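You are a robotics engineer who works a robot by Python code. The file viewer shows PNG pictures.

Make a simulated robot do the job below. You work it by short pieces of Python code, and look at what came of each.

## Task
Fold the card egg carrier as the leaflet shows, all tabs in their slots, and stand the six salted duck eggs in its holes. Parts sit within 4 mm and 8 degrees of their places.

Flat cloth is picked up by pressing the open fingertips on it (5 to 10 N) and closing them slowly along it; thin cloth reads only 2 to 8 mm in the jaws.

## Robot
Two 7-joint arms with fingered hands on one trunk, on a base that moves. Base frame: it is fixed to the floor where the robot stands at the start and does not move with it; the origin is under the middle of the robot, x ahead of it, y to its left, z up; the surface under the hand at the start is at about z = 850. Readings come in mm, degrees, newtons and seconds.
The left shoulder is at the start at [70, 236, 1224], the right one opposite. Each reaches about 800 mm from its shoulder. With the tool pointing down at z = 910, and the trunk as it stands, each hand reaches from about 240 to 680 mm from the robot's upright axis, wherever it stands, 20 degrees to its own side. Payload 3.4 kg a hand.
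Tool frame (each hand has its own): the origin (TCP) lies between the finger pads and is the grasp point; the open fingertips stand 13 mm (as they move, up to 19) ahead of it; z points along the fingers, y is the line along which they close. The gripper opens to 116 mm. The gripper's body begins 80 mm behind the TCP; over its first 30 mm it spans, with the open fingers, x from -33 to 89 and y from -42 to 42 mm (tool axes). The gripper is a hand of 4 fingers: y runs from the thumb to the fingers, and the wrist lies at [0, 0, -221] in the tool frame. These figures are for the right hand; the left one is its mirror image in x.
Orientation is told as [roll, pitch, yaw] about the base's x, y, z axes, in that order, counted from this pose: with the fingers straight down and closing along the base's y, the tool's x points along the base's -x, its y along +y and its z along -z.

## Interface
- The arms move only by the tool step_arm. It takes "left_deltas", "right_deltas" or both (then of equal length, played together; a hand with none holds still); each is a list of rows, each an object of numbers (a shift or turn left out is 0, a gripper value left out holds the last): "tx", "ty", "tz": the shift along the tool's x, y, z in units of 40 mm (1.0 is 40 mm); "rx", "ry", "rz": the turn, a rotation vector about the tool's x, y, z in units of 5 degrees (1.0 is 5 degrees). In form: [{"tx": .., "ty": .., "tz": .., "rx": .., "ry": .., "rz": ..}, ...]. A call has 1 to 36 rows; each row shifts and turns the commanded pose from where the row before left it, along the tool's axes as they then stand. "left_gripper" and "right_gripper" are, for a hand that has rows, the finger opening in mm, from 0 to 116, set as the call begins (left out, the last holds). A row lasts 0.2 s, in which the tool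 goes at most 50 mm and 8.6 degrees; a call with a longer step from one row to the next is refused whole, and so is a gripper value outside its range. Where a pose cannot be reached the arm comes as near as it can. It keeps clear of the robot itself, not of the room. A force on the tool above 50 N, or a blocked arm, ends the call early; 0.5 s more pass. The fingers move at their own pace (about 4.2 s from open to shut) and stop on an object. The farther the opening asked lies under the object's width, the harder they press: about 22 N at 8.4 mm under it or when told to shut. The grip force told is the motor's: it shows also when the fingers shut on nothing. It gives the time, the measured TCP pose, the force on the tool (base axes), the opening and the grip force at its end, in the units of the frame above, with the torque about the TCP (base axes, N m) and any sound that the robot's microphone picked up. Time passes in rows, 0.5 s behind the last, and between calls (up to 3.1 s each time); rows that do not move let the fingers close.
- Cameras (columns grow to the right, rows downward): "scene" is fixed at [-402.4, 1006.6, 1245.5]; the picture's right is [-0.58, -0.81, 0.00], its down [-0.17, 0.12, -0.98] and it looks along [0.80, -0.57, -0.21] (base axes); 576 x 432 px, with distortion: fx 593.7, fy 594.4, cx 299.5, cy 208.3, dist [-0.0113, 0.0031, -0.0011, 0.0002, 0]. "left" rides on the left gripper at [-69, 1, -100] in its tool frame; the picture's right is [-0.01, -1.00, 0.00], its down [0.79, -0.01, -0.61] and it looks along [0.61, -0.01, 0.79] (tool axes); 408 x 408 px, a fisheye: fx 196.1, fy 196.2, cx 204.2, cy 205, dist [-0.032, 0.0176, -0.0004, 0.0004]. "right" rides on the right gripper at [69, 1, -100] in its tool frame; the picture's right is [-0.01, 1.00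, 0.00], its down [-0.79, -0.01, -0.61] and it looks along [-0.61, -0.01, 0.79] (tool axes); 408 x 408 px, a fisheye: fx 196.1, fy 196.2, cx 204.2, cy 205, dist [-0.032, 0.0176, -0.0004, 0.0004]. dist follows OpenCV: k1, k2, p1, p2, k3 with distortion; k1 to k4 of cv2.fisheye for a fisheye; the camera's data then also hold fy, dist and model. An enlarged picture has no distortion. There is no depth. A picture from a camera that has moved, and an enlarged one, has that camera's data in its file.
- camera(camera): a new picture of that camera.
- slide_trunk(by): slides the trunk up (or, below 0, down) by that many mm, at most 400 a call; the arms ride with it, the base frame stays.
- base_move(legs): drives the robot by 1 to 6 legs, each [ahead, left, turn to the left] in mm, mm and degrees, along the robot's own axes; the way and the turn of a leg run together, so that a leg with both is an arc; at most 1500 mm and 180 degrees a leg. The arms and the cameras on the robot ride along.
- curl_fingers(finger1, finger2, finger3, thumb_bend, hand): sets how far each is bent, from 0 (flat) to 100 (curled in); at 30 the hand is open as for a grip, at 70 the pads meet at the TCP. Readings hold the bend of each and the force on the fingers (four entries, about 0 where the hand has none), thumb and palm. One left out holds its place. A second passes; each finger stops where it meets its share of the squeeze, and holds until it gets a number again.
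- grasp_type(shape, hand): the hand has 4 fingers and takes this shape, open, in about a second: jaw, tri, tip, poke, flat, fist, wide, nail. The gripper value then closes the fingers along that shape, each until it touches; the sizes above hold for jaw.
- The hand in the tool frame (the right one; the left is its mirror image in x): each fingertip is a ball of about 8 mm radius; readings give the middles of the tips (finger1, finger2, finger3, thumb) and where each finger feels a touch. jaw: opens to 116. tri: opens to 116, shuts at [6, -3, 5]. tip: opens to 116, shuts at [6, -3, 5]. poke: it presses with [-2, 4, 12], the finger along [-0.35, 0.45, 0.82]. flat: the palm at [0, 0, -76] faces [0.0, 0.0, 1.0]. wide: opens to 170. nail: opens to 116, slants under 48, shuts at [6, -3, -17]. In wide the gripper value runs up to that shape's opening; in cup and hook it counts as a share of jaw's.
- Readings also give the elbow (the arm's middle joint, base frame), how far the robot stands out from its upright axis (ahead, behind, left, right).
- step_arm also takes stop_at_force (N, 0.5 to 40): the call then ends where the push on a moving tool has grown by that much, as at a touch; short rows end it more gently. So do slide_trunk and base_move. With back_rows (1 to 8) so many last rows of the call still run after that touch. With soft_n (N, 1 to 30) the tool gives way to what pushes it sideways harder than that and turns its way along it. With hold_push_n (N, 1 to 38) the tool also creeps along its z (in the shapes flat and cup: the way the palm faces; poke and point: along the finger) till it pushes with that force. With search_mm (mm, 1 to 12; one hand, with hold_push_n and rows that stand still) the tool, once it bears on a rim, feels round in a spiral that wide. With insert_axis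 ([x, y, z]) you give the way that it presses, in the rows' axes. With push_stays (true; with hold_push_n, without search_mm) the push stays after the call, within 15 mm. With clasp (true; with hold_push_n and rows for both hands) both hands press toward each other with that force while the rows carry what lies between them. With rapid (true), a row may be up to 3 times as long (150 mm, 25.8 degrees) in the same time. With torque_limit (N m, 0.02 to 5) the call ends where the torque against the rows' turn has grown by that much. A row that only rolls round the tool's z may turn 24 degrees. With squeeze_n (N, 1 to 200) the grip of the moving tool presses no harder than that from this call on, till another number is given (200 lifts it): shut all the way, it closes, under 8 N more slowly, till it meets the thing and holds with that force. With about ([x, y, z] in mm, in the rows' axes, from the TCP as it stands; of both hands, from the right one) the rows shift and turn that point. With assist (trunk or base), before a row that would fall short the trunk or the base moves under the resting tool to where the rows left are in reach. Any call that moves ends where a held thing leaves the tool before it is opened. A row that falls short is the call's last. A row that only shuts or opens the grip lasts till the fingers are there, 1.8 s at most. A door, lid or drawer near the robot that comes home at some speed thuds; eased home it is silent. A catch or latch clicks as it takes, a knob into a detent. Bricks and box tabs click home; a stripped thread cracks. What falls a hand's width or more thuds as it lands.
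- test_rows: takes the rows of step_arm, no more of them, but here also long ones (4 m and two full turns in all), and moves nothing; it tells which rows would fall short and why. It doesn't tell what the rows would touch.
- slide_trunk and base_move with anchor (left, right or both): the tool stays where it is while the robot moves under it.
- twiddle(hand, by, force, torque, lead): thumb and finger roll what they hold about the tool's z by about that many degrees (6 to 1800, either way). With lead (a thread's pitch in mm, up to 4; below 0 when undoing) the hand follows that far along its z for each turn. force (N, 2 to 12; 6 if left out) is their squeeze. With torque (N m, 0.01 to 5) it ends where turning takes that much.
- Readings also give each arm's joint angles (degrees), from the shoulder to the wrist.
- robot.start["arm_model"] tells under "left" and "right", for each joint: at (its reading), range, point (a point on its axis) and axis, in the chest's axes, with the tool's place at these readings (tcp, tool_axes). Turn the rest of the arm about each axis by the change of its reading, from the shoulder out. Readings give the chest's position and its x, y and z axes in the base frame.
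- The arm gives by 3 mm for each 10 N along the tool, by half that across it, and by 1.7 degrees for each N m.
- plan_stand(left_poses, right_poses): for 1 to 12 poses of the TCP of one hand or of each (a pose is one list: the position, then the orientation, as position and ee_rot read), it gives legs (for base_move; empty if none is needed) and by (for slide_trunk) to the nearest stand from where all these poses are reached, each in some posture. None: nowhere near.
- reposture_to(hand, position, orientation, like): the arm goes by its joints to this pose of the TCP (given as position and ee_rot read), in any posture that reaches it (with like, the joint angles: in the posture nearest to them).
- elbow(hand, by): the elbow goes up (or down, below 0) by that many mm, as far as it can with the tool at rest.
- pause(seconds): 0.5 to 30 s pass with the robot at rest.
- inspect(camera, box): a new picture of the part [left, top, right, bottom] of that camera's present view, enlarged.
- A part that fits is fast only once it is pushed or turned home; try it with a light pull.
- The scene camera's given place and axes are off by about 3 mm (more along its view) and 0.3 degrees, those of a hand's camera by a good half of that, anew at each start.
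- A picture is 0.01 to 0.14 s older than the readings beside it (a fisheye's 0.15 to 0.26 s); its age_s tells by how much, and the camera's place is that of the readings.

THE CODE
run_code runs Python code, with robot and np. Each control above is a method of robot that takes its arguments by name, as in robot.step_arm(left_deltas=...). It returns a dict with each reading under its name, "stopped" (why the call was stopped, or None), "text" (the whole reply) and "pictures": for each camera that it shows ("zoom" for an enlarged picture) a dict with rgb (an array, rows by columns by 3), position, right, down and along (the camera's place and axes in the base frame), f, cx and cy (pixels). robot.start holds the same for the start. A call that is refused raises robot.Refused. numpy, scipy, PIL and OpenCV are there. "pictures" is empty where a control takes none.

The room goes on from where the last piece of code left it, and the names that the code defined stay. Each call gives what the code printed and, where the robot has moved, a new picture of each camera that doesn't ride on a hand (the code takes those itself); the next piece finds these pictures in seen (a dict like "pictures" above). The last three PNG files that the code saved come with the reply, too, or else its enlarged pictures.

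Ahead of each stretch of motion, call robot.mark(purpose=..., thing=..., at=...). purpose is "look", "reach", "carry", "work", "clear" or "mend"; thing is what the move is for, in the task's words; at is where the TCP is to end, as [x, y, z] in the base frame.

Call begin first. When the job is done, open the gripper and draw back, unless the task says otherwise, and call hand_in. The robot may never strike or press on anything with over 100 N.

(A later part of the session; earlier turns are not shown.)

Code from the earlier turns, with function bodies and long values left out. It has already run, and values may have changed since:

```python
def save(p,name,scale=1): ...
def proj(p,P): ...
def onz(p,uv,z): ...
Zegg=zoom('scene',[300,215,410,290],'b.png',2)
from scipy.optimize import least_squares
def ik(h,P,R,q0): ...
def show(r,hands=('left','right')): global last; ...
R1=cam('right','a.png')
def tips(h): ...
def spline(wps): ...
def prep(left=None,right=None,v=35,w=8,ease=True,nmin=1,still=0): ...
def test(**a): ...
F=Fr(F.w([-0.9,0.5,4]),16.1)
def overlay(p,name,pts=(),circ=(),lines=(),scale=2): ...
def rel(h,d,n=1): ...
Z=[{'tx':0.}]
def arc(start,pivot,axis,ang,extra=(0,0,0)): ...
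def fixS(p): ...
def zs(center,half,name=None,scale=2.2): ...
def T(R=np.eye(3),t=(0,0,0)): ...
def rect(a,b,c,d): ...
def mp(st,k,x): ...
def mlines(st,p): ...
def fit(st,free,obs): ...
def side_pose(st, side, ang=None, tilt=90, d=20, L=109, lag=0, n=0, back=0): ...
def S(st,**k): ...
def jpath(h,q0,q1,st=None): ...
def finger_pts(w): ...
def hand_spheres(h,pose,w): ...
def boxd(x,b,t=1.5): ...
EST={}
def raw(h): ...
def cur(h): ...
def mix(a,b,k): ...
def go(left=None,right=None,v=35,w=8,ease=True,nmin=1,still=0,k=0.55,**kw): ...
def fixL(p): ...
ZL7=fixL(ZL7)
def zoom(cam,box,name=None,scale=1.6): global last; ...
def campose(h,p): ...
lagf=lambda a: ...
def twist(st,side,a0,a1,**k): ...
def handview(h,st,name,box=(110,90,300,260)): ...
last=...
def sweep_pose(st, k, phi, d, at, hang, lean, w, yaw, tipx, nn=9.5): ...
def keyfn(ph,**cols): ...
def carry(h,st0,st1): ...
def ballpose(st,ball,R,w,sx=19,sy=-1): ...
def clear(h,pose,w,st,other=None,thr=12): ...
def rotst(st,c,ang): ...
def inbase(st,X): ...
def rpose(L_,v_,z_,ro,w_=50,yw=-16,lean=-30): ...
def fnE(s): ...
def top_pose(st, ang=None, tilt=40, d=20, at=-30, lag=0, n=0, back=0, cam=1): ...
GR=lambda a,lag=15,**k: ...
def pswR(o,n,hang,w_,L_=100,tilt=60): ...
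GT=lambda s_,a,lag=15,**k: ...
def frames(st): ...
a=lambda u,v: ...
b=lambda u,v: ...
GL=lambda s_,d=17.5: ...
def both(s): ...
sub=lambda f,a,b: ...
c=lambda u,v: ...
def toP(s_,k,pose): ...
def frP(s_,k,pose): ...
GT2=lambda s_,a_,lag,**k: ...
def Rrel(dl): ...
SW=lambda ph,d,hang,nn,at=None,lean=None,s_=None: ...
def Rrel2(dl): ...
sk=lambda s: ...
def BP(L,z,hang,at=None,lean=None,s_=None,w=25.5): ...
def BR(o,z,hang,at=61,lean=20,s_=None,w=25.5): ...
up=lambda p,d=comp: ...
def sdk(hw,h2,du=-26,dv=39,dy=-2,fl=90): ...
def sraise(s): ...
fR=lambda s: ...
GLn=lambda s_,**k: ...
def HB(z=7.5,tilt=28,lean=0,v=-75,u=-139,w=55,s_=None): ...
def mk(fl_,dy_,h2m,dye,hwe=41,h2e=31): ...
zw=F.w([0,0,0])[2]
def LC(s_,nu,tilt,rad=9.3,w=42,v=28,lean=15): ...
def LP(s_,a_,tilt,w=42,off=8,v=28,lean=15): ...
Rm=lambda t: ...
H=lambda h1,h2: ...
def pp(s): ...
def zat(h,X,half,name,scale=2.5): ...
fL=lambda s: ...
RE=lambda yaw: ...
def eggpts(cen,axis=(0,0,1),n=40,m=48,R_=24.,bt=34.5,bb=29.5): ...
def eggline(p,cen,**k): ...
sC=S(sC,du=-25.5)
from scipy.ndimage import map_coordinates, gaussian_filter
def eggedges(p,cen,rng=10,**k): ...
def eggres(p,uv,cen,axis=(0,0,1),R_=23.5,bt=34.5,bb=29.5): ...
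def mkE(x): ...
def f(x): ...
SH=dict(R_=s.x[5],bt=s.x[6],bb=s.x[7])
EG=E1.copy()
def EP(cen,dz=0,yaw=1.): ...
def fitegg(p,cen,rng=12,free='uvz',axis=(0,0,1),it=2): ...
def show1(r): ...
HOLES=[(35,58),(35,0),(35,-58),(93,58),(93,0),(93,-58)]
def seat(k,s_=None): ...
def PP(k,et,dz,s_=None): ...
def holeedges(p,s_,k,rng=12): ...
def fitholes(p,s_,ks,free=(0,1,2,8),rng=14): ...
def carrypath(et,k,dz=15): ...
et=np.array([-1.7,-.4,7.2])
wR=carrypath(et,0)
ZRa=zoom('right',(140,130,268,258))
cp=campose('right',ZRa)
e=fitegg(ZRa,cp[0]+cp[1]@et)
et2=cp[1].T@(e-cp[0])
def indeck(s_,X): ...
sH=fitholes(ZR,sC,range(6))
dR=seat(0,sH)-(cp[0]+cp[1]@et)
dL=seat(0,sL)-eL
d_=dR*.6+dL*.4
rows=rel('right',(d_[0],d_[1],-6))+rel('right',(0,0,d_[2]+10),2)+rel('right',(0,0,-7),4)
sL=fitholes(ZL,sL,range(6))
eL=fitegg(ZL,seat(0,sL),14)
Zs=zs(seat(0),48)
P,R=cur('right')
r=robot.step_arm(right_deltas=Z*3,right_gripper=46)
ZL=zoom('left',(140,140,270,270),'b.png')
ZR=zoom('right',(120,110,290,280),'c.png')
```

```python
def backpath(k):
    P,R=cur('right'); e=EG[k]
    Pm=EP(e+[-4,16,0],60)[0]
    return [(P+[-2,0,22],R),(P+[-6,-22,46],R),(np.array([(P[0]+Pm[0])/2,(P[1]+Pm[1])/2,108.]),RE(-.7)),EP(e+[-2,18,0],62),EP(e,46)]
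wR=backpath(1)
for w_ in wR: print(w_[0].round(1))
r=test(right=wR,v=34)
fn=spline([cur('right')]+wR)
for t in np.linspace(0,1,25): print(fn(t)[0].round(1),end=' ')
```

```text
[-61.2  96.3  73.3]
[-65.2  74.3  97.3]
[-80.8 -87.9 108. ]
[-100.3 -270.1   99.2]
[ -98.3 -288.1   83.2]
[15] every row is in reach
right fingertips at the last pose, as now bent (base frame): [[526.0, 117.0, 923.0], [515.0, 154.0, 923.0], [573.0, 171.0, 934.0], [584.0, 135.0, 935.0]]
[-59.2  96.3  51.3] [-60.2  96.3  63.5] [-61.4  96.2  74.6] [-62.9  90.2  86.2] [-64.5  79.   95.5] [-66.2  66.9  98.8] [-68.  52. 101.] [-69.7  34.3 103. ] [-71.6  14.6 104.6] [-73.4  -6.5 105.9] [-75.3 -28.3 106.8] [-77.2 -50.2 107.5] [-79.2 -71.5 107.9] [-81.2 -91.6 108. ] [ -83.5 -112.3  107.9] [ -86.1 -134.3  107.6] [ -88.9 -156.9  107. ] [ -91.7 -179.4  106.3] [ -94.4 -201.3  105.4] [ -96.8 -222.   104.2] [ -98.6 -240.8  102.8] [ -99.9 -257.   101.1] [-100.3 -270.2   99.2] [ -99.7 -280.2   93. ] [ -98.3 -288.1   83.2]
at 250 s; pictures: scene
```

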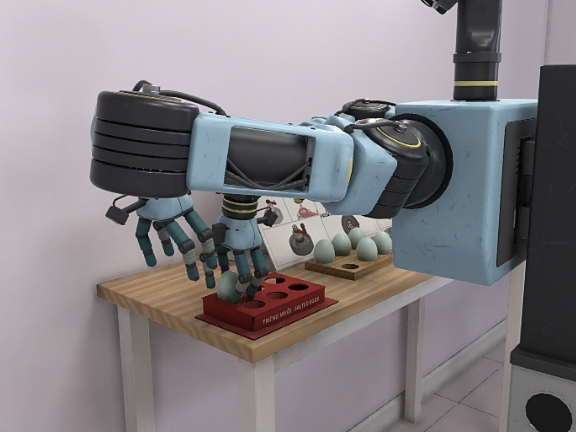

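```python
robot.mark(purpose='reach',thing='second salted duck egg',at=F.w(EP(EG[1])[0]).tolist())
r=go(right=wR,v=32)
ZRa=zoom('right',(120,50,260,190)); e=fitegg(ZRa,EG[1],free='uv'); cp=campose('right',ZRa); print(cp[0].round(1),raw('right')[0].round(1),cur('right')[0].round(1))
overlay(ZRa,'a.png',lines=[eggline(ZRa,e,**SH)])
p=zs(seat(0),48); overlay(p,'b.png',lines=[eggline(p,seat(0),**SH)],scale=2)
ZL=zoom('left',(140,140,270,270)); overlay(ZL,'c.png',lines=[eggline(ZL,seat(0),**SH)],scale=2)
```

```text
t 253.3 stopped None {}
  left card pos [-72.9 217.  127.5] rot [ 0.1 14.9 87.3] F [-0.08 -0.29  0.2 ] M [ 0.01 -0.03  0.01] w 89.2 g 0.0 q [ 120.   72. -115.  116.  -69.   80.   38.] ff [0.1, 0.0, 0.1, 0.1, 0.0, 0.1]
  right card pos [-101. -291.   81.] rot [-10.   -0.3  91. ] F [-0.07  0.12  0.  ] M [-0.01 -0.02  0.  ] w 45.6 g 0.1 q [ 100.   78. -100.  136.  -98.   82.   57.] ff [0.0, 0.0, 0.0, 0.0, 0.1, 0.0]
    right aim [ -98.3 -288.1   83.2] off [-2.6 -3.  -2.2]
egg [ -97.6 -288.5   30.8] n 51 res 0.1
[ -99.6 -290.4   81. ] [-101. -291.   81.] [ -99.8 -289.7   82. ]
at 253 s; pictures: scene, a.png, b.png, c.png
```

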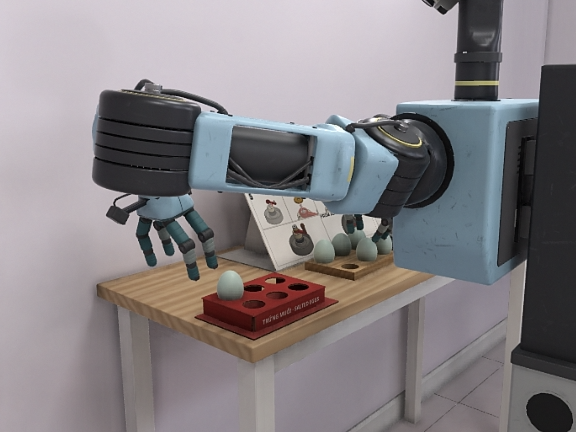

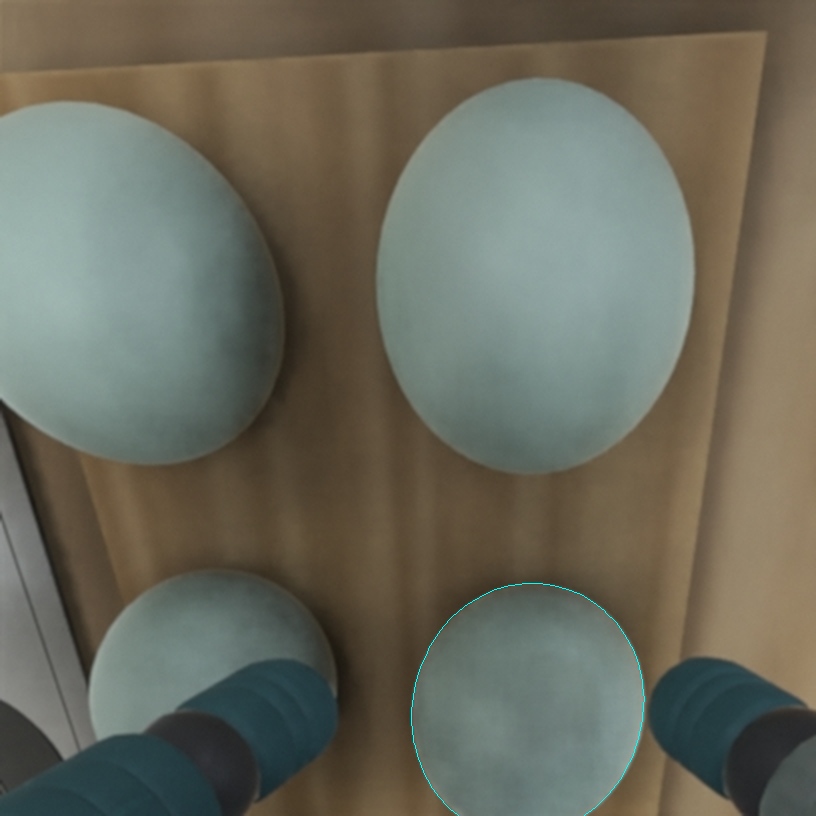

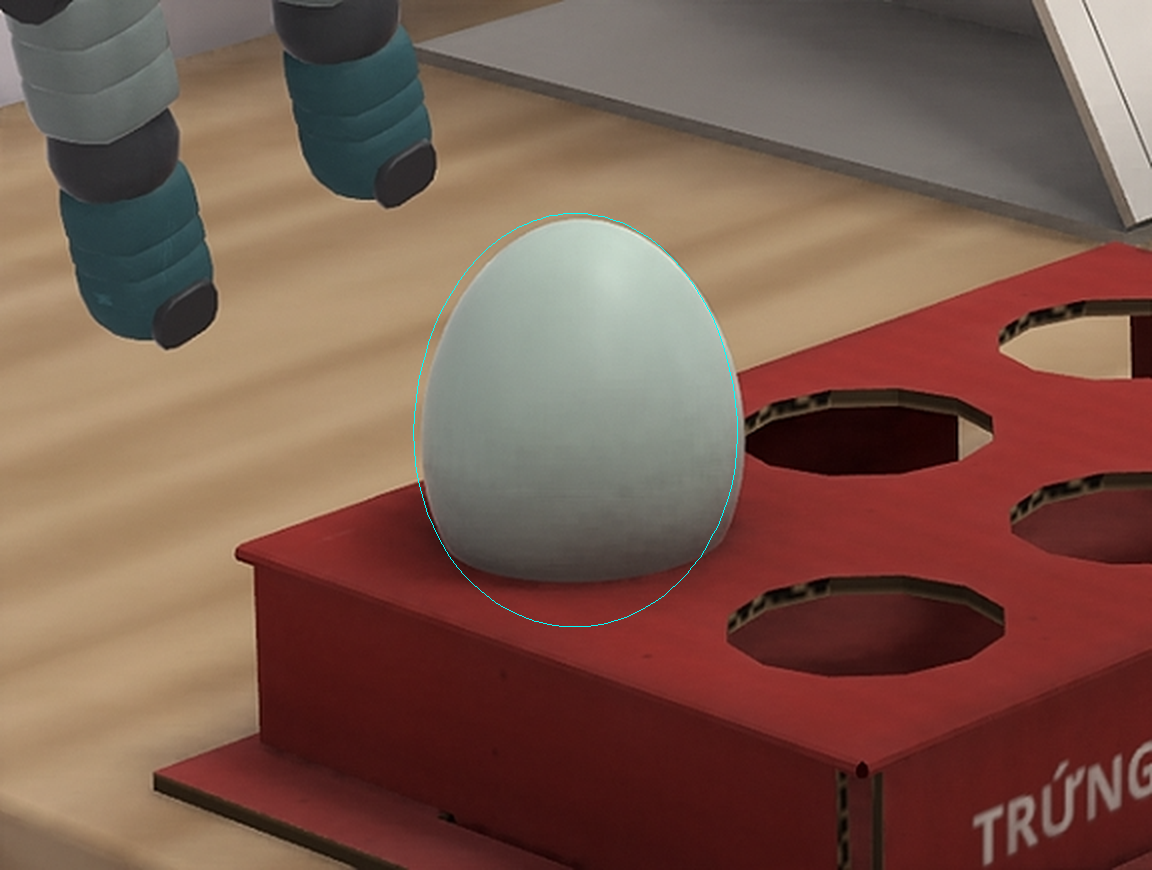

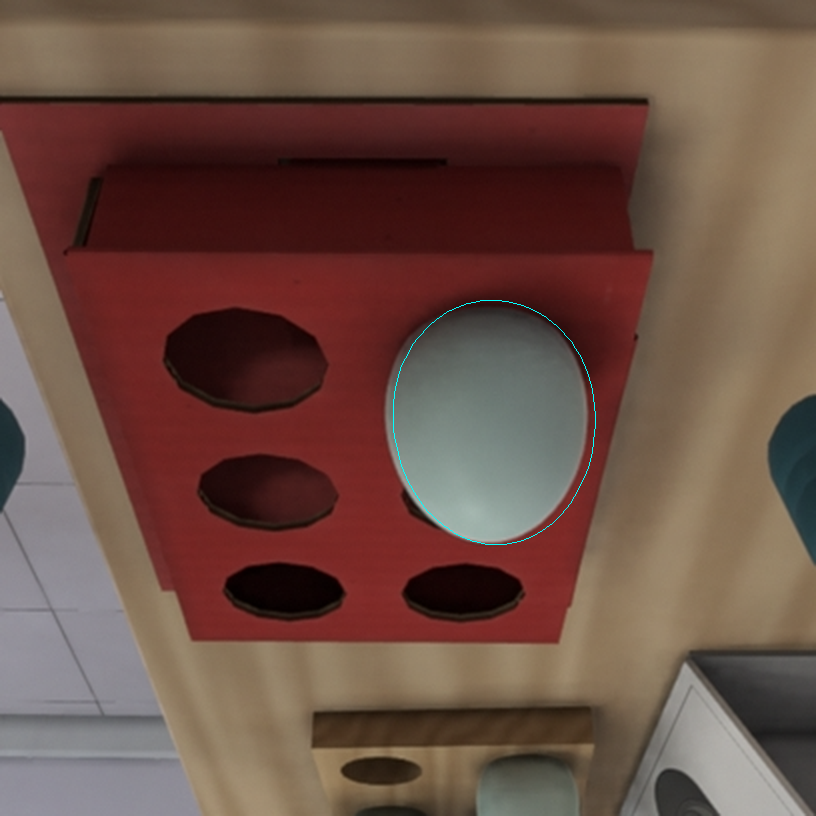

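```python
EST['right']=cp
e1=e+[0,1.2,0.5]
r=go(right=[EP(e1,22),EP(e1)],v=14)
print(last['right_finger_forces'] if 'right_finger_forces' in last else [k for k in last if 'right' in k])
ok=r['stopped'] is None and np.linalg.norm(raw('right')[0]-EP(e1)[0])<4.5
print(ok)
ZRb=zoom('right',(140,130,268,258)); eb=fitegg(ZRb,e,free='uv'); cpb=campose('right',ZRb); print('egg in tool',(cpb[1].T@(eb-cpb[0])).round(1))
overlay(ZRb,'a.png',lines=[eggline(ZRb,eb,**SH)])
```

```text
t 254.7 stopped None {}
  left card pos [-72.9 217.  127.6] rot [ 0.1 14.9 87.3] F [ 0.86 -0.98 -0.3 ] M [ 0.02 -0.01  0.  ] w 89.2 g 0.0 q [ 120.   72. -115.  116.  -69.   80.   38.] ff [0.0, 0.1, 0.1, 0.0, 0.1, 0.1]
  right card pos [ -98.4 -286.8   37.1] rot [-9.8 -0.2 90.5] F [-0.56  0.58 -0.4 ] M [-0.03 -0.02 -0.02] w 45.6 g 0.0 q [  94.   76. -104.  134. -105.   77.   60.] ff [0.0, 0.0, 0.0, 0.0, 0.1, 0.0]
    right aim [ -98.3 -287.4   37.7] off [-0.1  0.6 -0.6]
['right_position', 'right_ee_rot', 'right_contact_force', 'right_moment', 'right_grip_width', 'right_grip_force', 'right_shape', 'right_bend', 'right_finger forces', 'right_fingertips', 'right_joint angles', 'right_elbow', "right joints allow a turn about the tool's z of"]
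True
egg [ -98.6 -289.6   30.8] n 36 res 0.36
egg in tool [3.1 1.1 5.3]
at 255 s; pictures: scene, a.png
```

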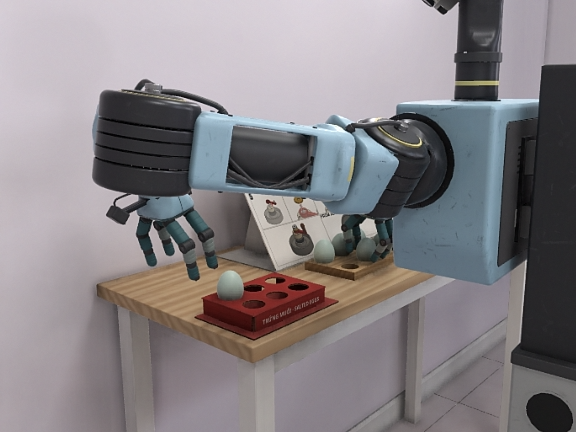

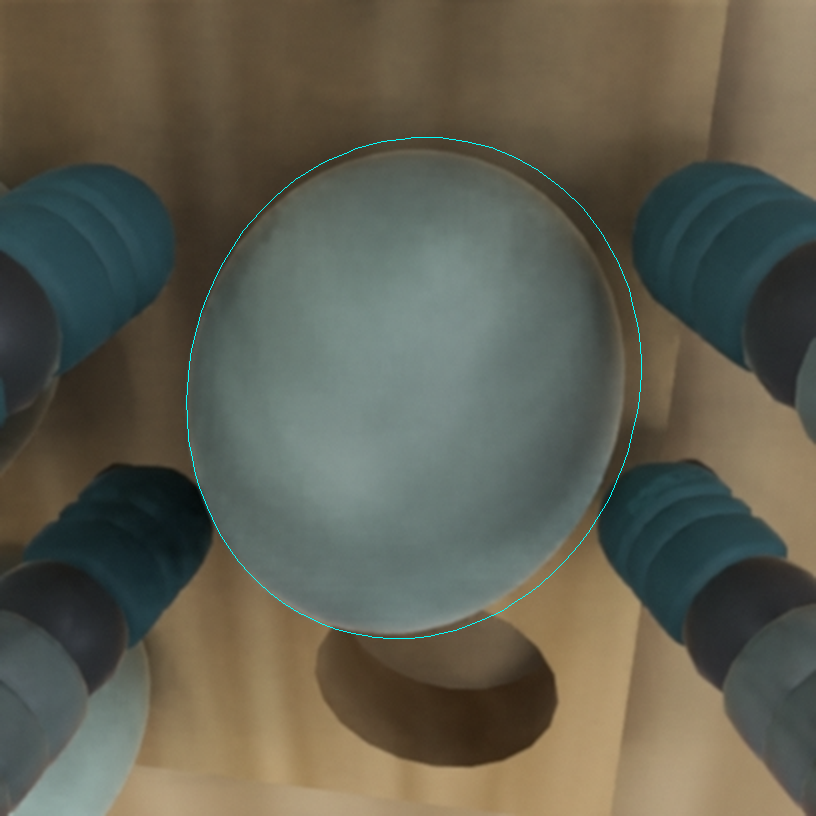

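```python
eb=fitegg(ZRb,e,rng=20,free='uvz'); print('egg in tool',(cpb[1].T@(eb-cpb[0])).round(1))
r=robot.step_arm(right_deltas=Z*5,right_gripper=0,squeeze_n=5); show(r)
def etfit(name='a.png'):
    T=np.array(last['right_fingertips']); print(T)
    Zc=zoom('right',(140,130,268,258)); c=campose('right',Zc)
    eb=fitegg(Zc,c[0]+c[1]@np.array([0,0,6.5]),rng=20,free='uvz'); et_=c[1].T@(eb-c[0]); print('egg in tool',et_.round(1))
    overlay(Zc,name,lines=[eggline(Zc,eb,**SH)]); return et_
et=etfit()
p=robot.camera(camera='right')['pictures']['right']; save(p,'b.png',2.4); PRm=p
```

```text
egg [ -97.  -286.9   27.5] n 55 res 0.11
egg in tool [0.4 0.1 8.7]
t 257.2 stopped None {}
  left card pos [-72.9 216.9 127.6] rot [ 0.1 14.9 87.3] F [ 0.82 -0.76 -0.1 ] M [-0.01 -0.03 -0.01] w 89.2 g 0.0 q [ 120.   72. -115.  116.  -69.   80.   38.] ff [0.0, 0.0, 0.1, 0.0, 0.0, 0.1]
  right card pos [ -98.4 -287.1   37.1] rot [-9.8 -0.2 90.5] F [-0.78 -0.19 -0.4 ] M [-0.01  0.01  0.01] w 26.6 g 3.2 q [  94.   77. -104.  135. -105.   77.   60.] ff [3.2, 4.0, 3.4, 0.2, 5.7, 0.0]
[[ 19.5  23.9   5.1]
 [-18.9  22.3   5.7]
 [-18.3 -20.9   4.3]
 [ 19.  -21.9   4.9]]
egg [ -97.6 -287.2   30.5] n 34 res 0.11
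egg in tool [0.4 0.1 5.7]
at 257 s; pictures: scene, a.png, b.png
```

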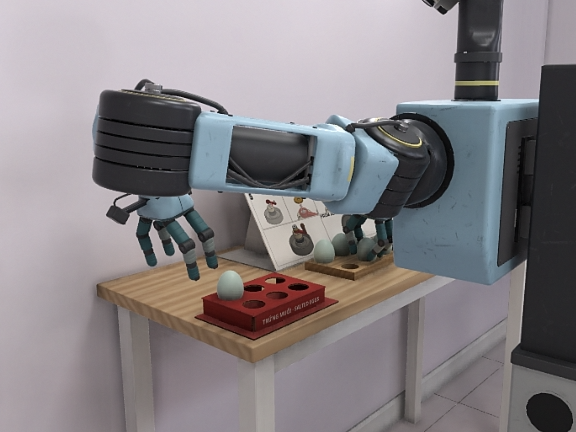

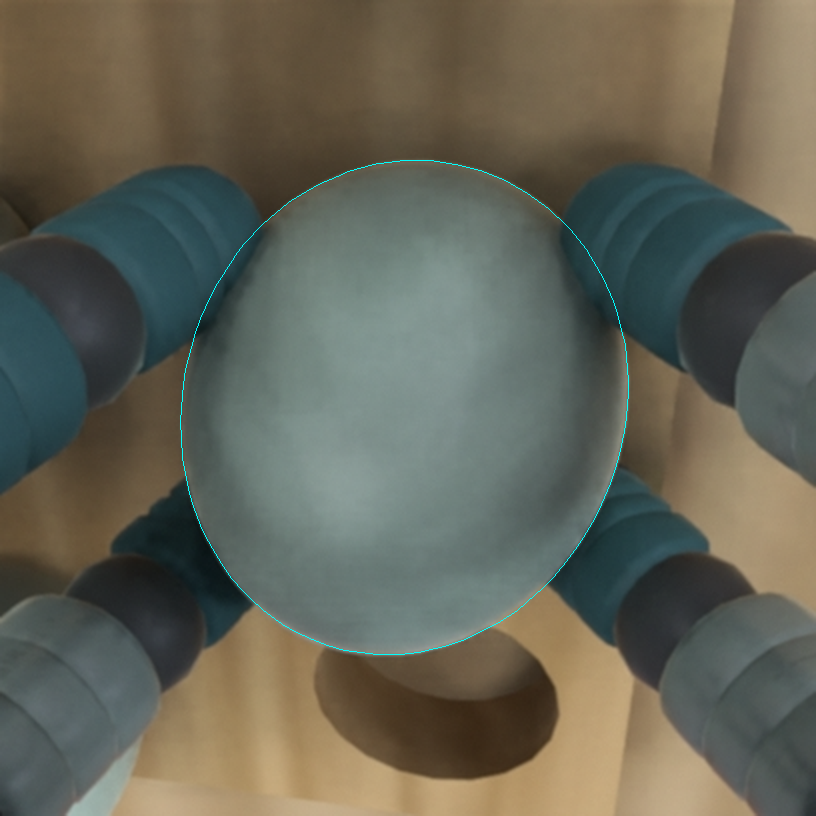

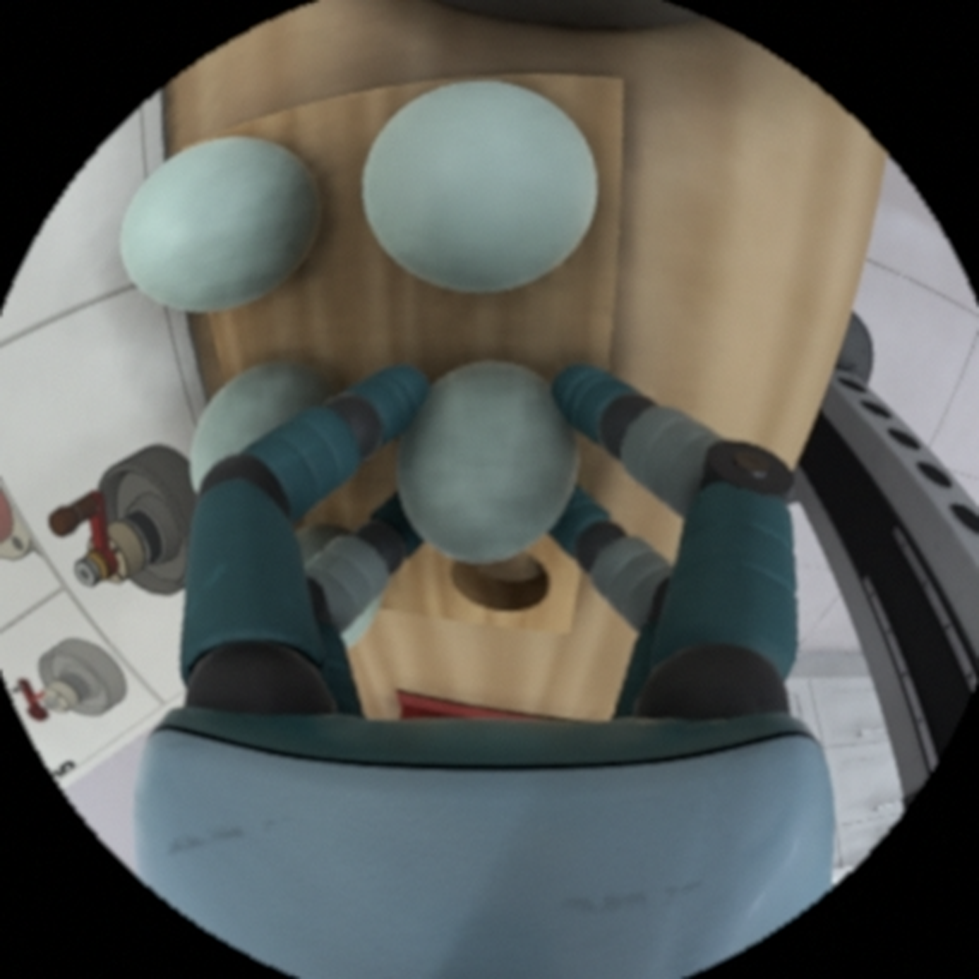

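```python
print(F.l(onz(PRm,np.array([[240,12.5],[200,8],[280,6.]]),zw+55)).round(1),F.l(PRm['position']).round(1))
et=np.array([0.5,0.1,6.2])
k=1
wR=carrypath(et,k); print([w_[0].round(1) for w_ in wR]); r=test(right=wR,v=32)
if 'every row is in reach' in r['text']:
    robot.mark(purpose='carry',thing='second salted duck egg to the far middle hole',at=F.w(PP(k,et,0)[0]).tolist())
    r=go(right=wR,v=32)
    ZR=zoom('right',(130,60,320,250)); sH=fitholes(ZR,sC,[2,4,5]); cp=campose('right',ZR); d_=seat(k,sH)-(cp[0]+cp[1]@et); print('d',d_.round(1),cp[0].round(1),raw('right')[0].round(1))
    overlay(ZR,'a.png',lines=mlines(sH,ZR)+[eggline(ZR,cp[0]+cp[1]@et,**SH)])
    p=zs(seat(k),48,'b.png')
```

```text
[[-115.1 -384.2   55. ]
 [-100.1 -386.5   55. ]
 [-129.9 -389.2   55. ]] [-115.7 -355.7  134.7]
[array([ -98.4, -287. ,   57.4]), array([ -98.4, -255. ,   82.5]), array([ -79. , -123.8,   91.5]), array([-59.7,  15.5,  85.5]), array([-59.7,  39.5,  66.5])]
[14] every row is in reach
right fingertips at the last pose, as now bent (base frame): [[478.0, 448.0, 911.0], [471.0, 486.0, 911.0], [512.0, 495.0, 919.0], [522.0, 459.0, 919.0]]
t 261.3 stopped None {}
  left card pos [-73.7 218.8 129.7] rot [ 0.1 15.  87.3] F [ 0.14  0.48 -0.1 ] M [ 0.01 -0.01 -0.01] w 89.2 g 0.1 q [ 120.   72. -115.  116.  -69.   80.   38.] ff [0.0, 0.1, 0.0, 0.1, 0.0, 0.0]
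  right card pos [-58.2  40.4  67.9] rot [-10.1  -0.1  87.6] F [-0.4   0.43  0.3 ] M [ 0.    0.01 -0.03] w 27.1 g 5.0 q [ 96.   4. -98.  92. -95.  83.  92.] ff [4.8, 5.2, 4.4, 0.0, 5.7, 0.1]
    right aim [-59.7  39.5  66.5] off [1.5 0.9 1.4]
    right_touch [[14.7, 18.9, 4.6], [-14.2, 17.5, 5.4], [-14.2, -15.9, 5.1], [14.8, -17.0, 4.6]]
holes [-24.1  35.9  -2.3  -0.2] [24, 13, 24] res 0.18
d [ -1.8  -2.9 -16.5] [-58.2  40.8  67.8] [-58.2  40.4  67.9]
at 261 s; pictures: scene, a.png, b.png
```

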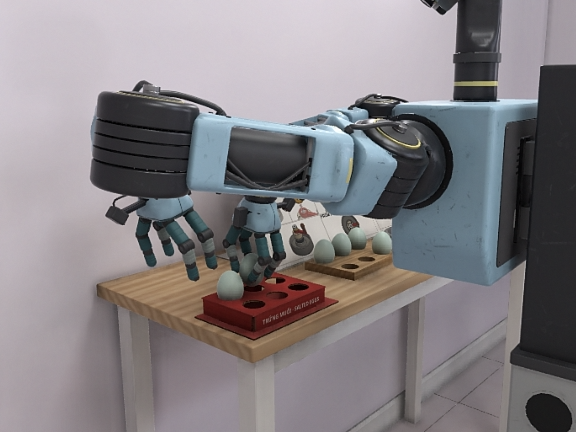

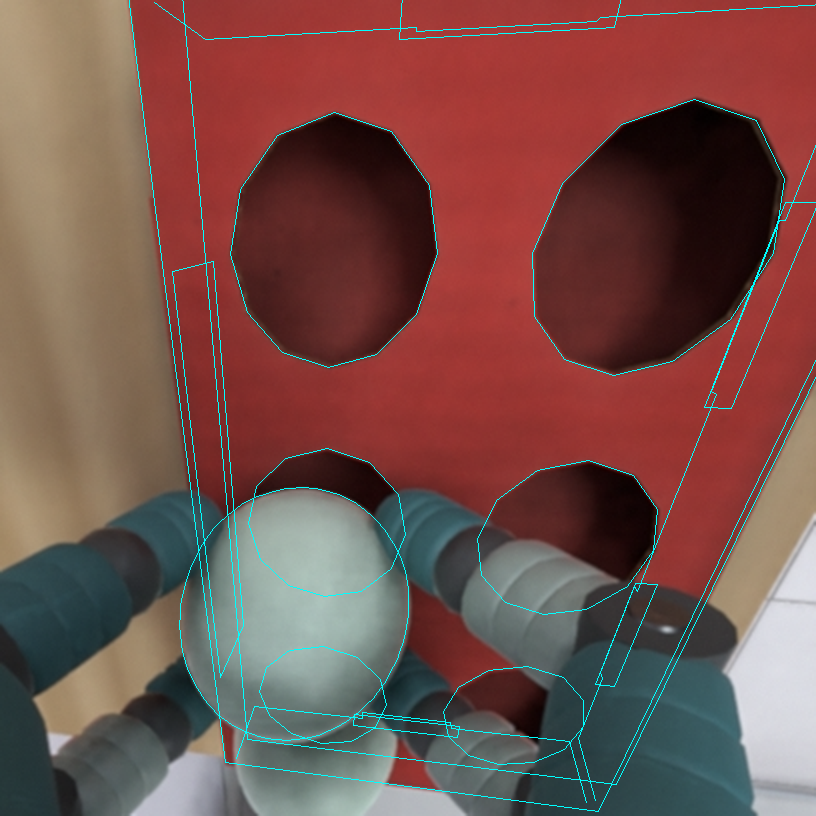

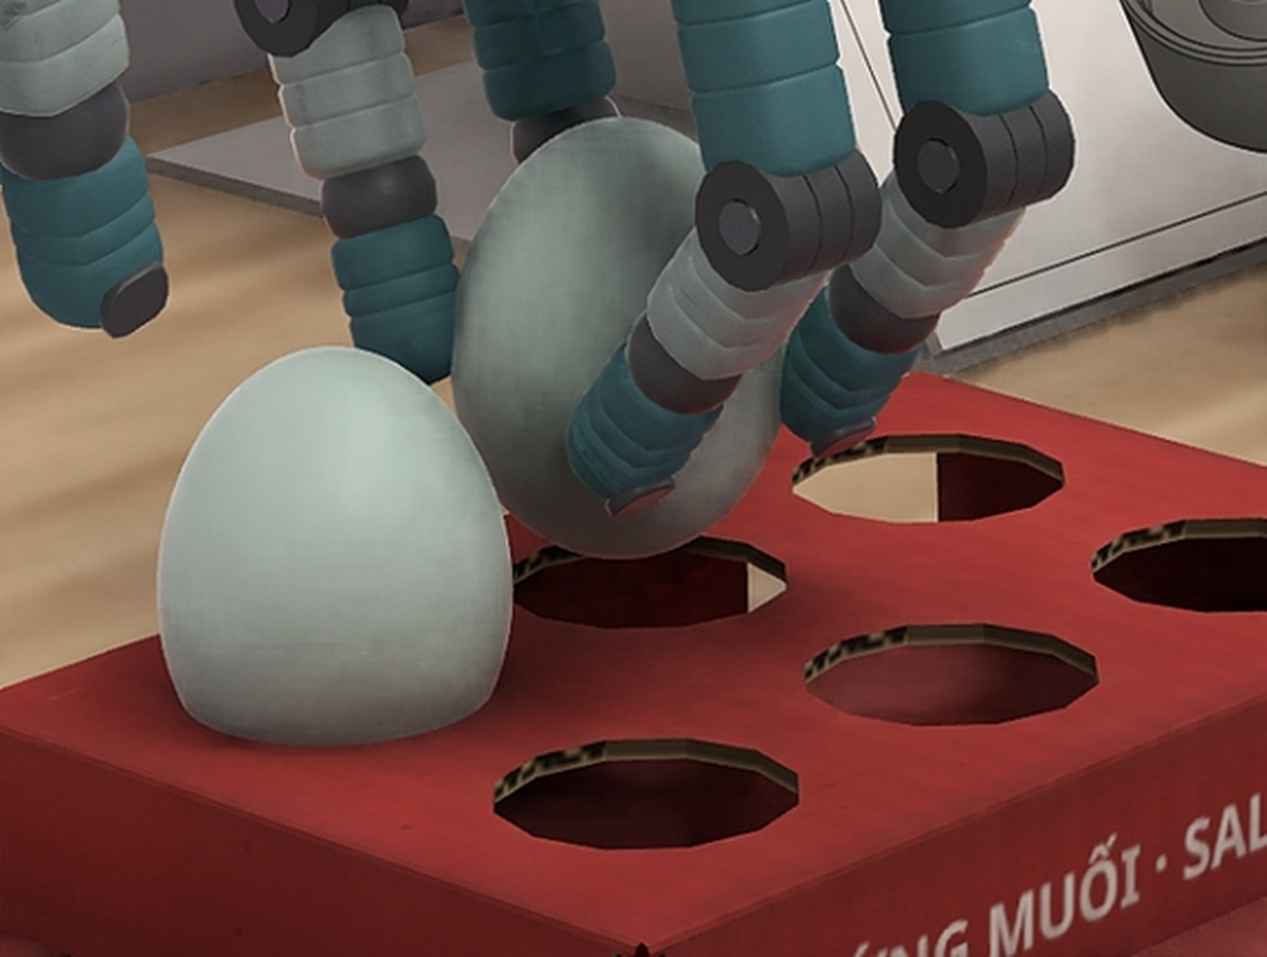

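```python
def aim(k,ks,n=2):
    ds=[]
    for i in range(n):
        ZR=zoom('right',(130,60,320,250)); sH=fitholes(ZR,sC,ks); cp=campose('right',ZR); d_=seat(k,sH)-(cp[0]+cp[1]@et); print('d',d_.round(1),cp[0].round(1),raw('right')[0].round(1)); ds.append(d_)
    return ds[-1],ZR,sH
def lower(d_):
    rows=rel('right',(d_[0],d_[1],-6))+rel('right',(0,0,d_[2]+9.5),2)+rel('right',(0,0,-6),4)
    r=robot.step_arm(right_deltas=rows,stop_at_force=2); show(r); EST['right']=raw('right'); return r
d_,ZR,sH=aim(1,[2,4,5],1)
if np.linalg.norm(d_[:2])<5:
    r=lower(d_)
    p=zs(seat(1),48,'b.png')
    ZL=zoom('left',(140,140,270,270),'c.png')
```

```text
holes [-24.1  35.9  -2.3  -0.2] [24, 13, 24] res 0.17
d [ -1.8  -2.9 -16.5] [-58.2  40.8  67.8] [-58.2  40.4  67.9]
t 263.2 stopped stopped in row 7 (right hand): the force on the tool changed by as much as was asked; the commanded pose now lies on the row's line, as far along as the tool got {}
  left card pos [-73.8 218.7 129.7] rot [ 0.1 15.  87.3] F [0.23 0.45 0.2 ] M [ 0.04 -0.    0.  ] w 89.2 g 0.1 q [ 120.   72. -115.  116.  -69.   80.   38.] ff [0.0, 0.0, 0.0, 0.0, 0.0, 0.0]
  right card pos [-60.7  37.7  54.2] rot [-10.    0.   87.6] F [ 0.7  -0.83 -1.1 ] M [-0.02 -0.03 -0.02] w 26.1 g 4.9 q [ 95.   4. -99.  93. -96.  81.  93.] ff [5.2, 4.8, 4.2, 0.0, 5.4, 0.1]
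at 263 s; pictures: scene, b.png, c.png
```

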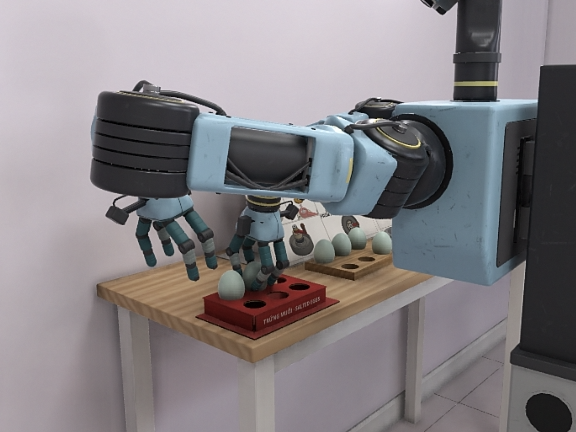

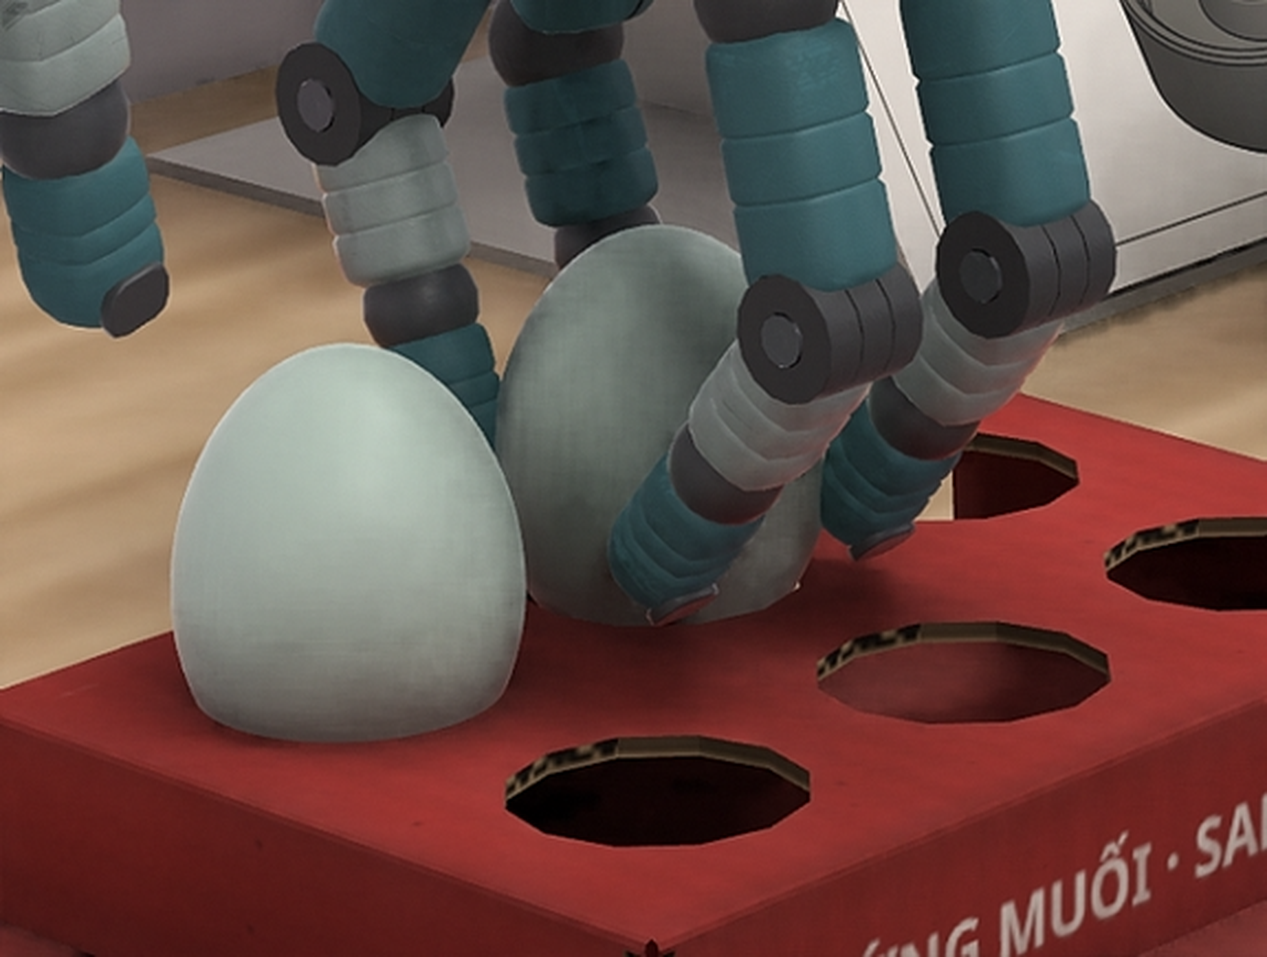

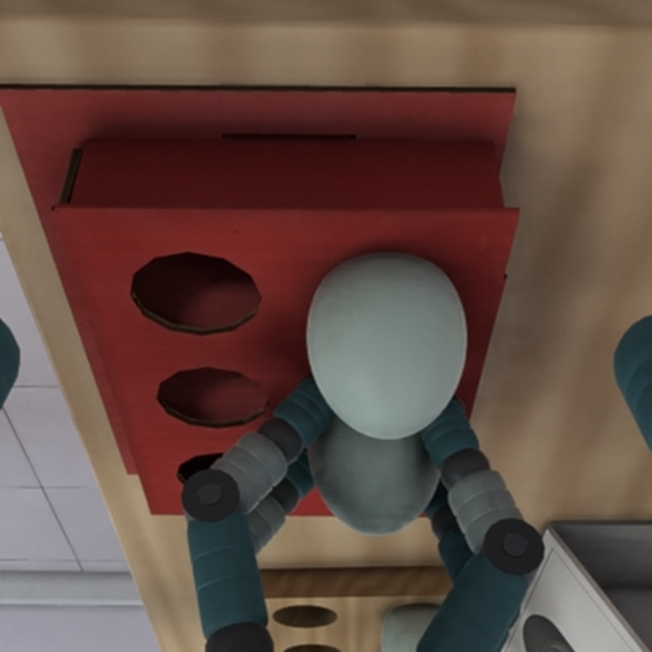

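```python
r=robot.step_arm(right_deltas=rel('right',(0,0,-3),2)+Z*2); show(r); EST['right']=raw('right')
print({k_:v_ for k_,v_ in r.items() if 'mean' in k_})
p=zs(seat(1),48,'b.png')
d_,ZR,sH=aim(1,[2,4,5],1)
```

```text
t 264.1 stopped None {}
  left card pos [-73.7 218.9 129.6] rot [ 0.1 15.  87.3] F [-0.11  0.34 -0.4 ] M [ 0.01  0.03 -0.01] w 89.2 g 0.1 q [ 120.   72. -115.  116.  -69.   80.   38.] ff [0.0, 0.0, 0.0, 0.1, 0.1, 0.0]
  right card pos [-63.1  36.6  50.2] rot [-10.1  -0.1  87.6] F [-0.32 -0.01 -0.7 ] M [-0.01  0.04  0.02] w 26.1 g 4.9 q [ 94.   5. -99.  94. -96.  81.  93.] ff [5.1, 5.0, 4.3, 0.0, 5.4, 0.1]
{'left_mean force': [-0.04, 0.1, -0.64], 'right_mean force': [-0.14, 0.3, -0.36]}
holes [-25.8  35.2  -2.7  -0.6] [24, 9, 21] res 0.21
d [0.3 0.3 1.2] [-62.1  37.2  49.7] [-63.1  36.6  50.2]
at 264 s; pictures: scene, b.png
```

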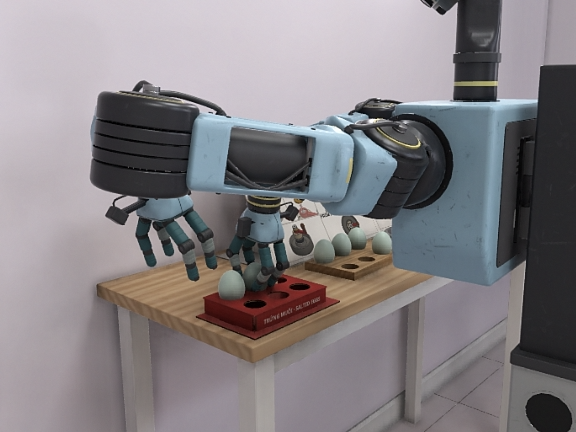

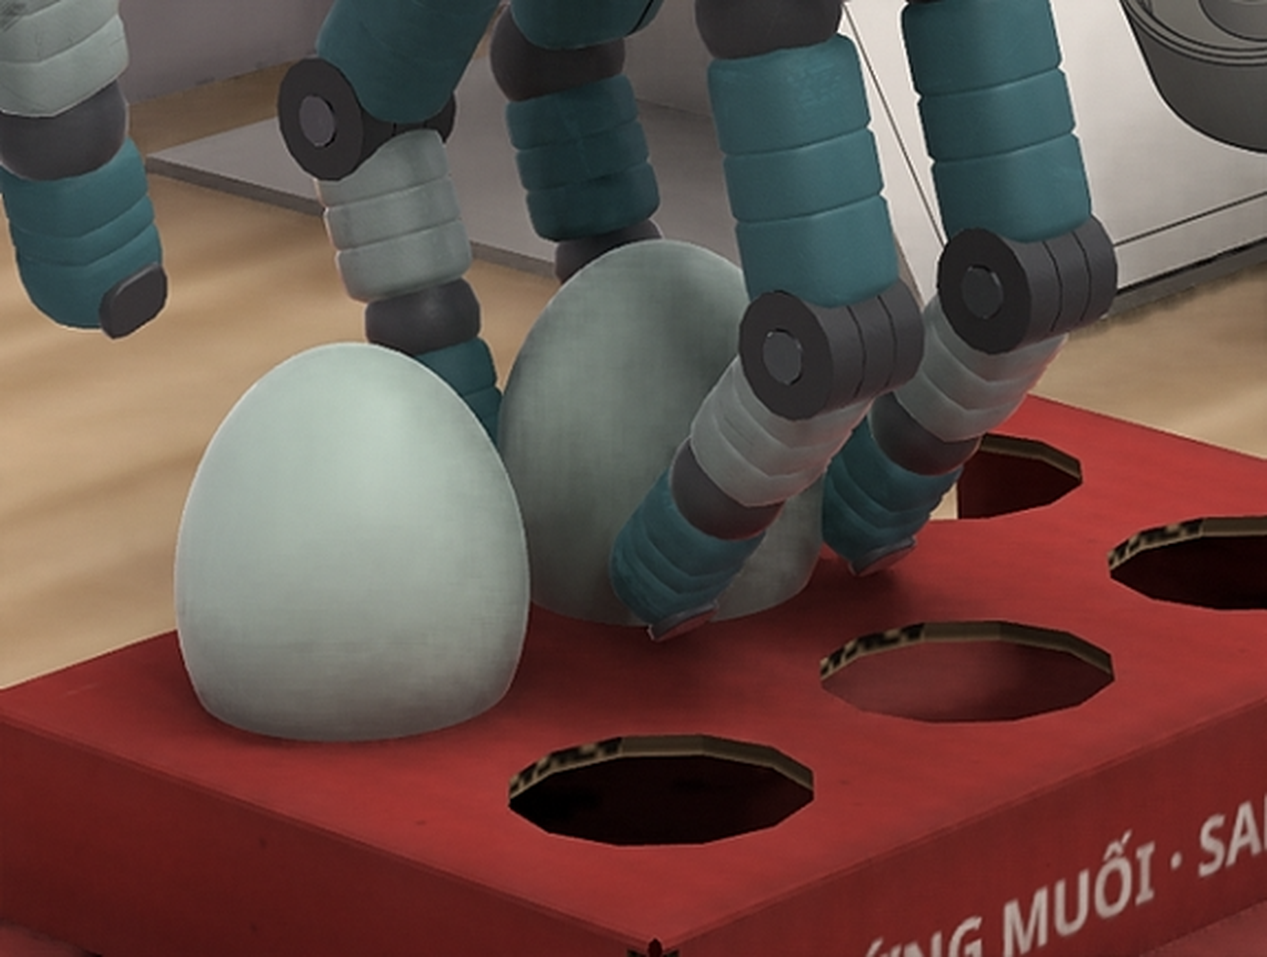

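```python
pics={k_:v_ for k_,v_ in list(globals().items()) if isinstance(v_,dict) and 'rgb' in v_ and 'position' in v_}
X=F.w([-110,-450,40.])
good=[]
for k_,p_ in pics.items():
    try:
        uv=proj(p_,X); h_,w_=p_['rgb'].shape[:2]
        fr=(X-np.array(p_['position']))@np.array(p_['along'])
        if 0<uv[0]<w_ and -20<uv[1]<h_ and fr>0: print(k_,np.round(uv),F.l(p_['position']).round(0),p_['rgb'].shape); good.append(k_)
    except Exception as ex: print(k_,ex)
p=robot.camera(camera='left')['pictures']['left']; print(proj(p,X)); 
ZLm=zoom('left',(165,255,235,325),'a.png',2.2)
```

```text
L0 [397.  62.] [-129.    2.  382.] (408, 408, 3)
S0 [405. 233.] [-774.  803.  394.] (432, 576, 3)
Zw [550. 192.] [-774.  803.  394.] (435, 576, 3)
Zegg [549. 115.] [-774.  803.  394.] (435, 576, 3)
R1 [ 14. 105.] [-78. -40. 353.] (408, 408, 3)
L2 [402. 251.] [155.  52. 207.] (408, 408, 3)
L3 [406. 280.] [186.  32. 129.] (408, 408, 3)
ZL7 [314. 187.] [139. 220. 109.] (408, 408, 3)
Zl [503. 394.] [-773.  805.  400.] (435, 576, 3)
Ze0 [553. 128.] [-773.  805.  400.] (435, 576, 3)
Ez [553. 128.] [-773.  805.  400.] (435, 576, 3)
[201.42 290.64]
at 264 s; pictures: a.png
```

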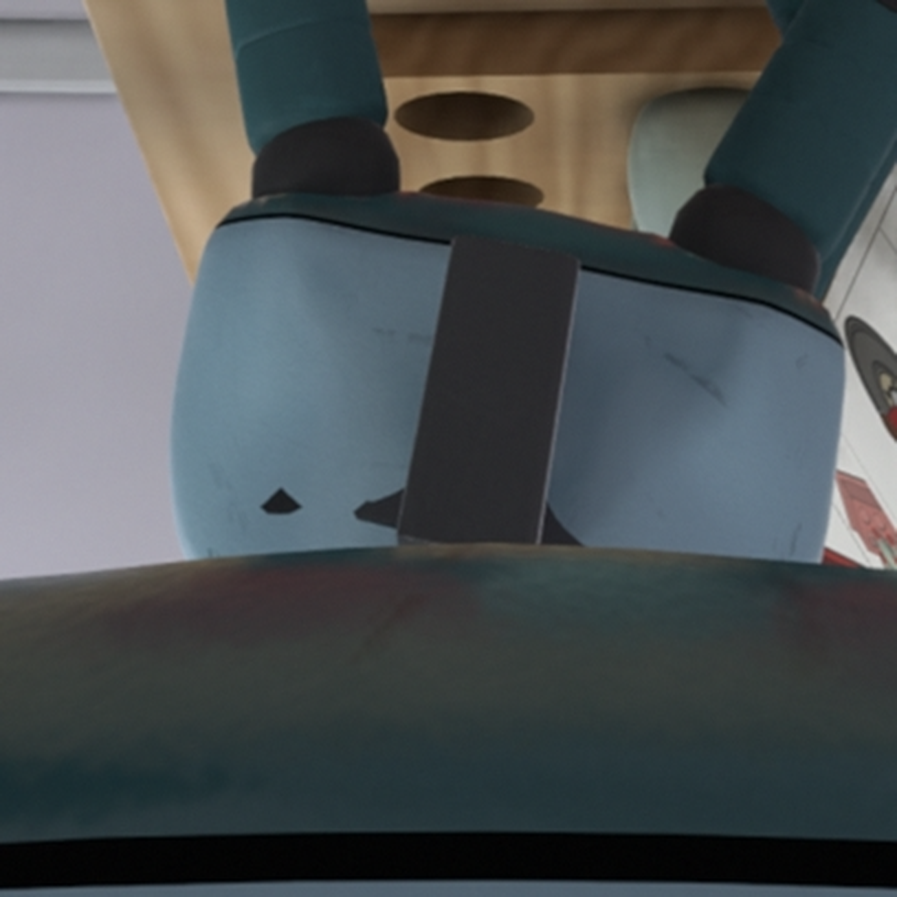

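```python
save(ZL7,'a.png',2.2); save(R1,'b.png',2.6); save(Zegg,'c.png',2)
```

```text
at 264 s; pictures: a.png, b.png, c.png
```

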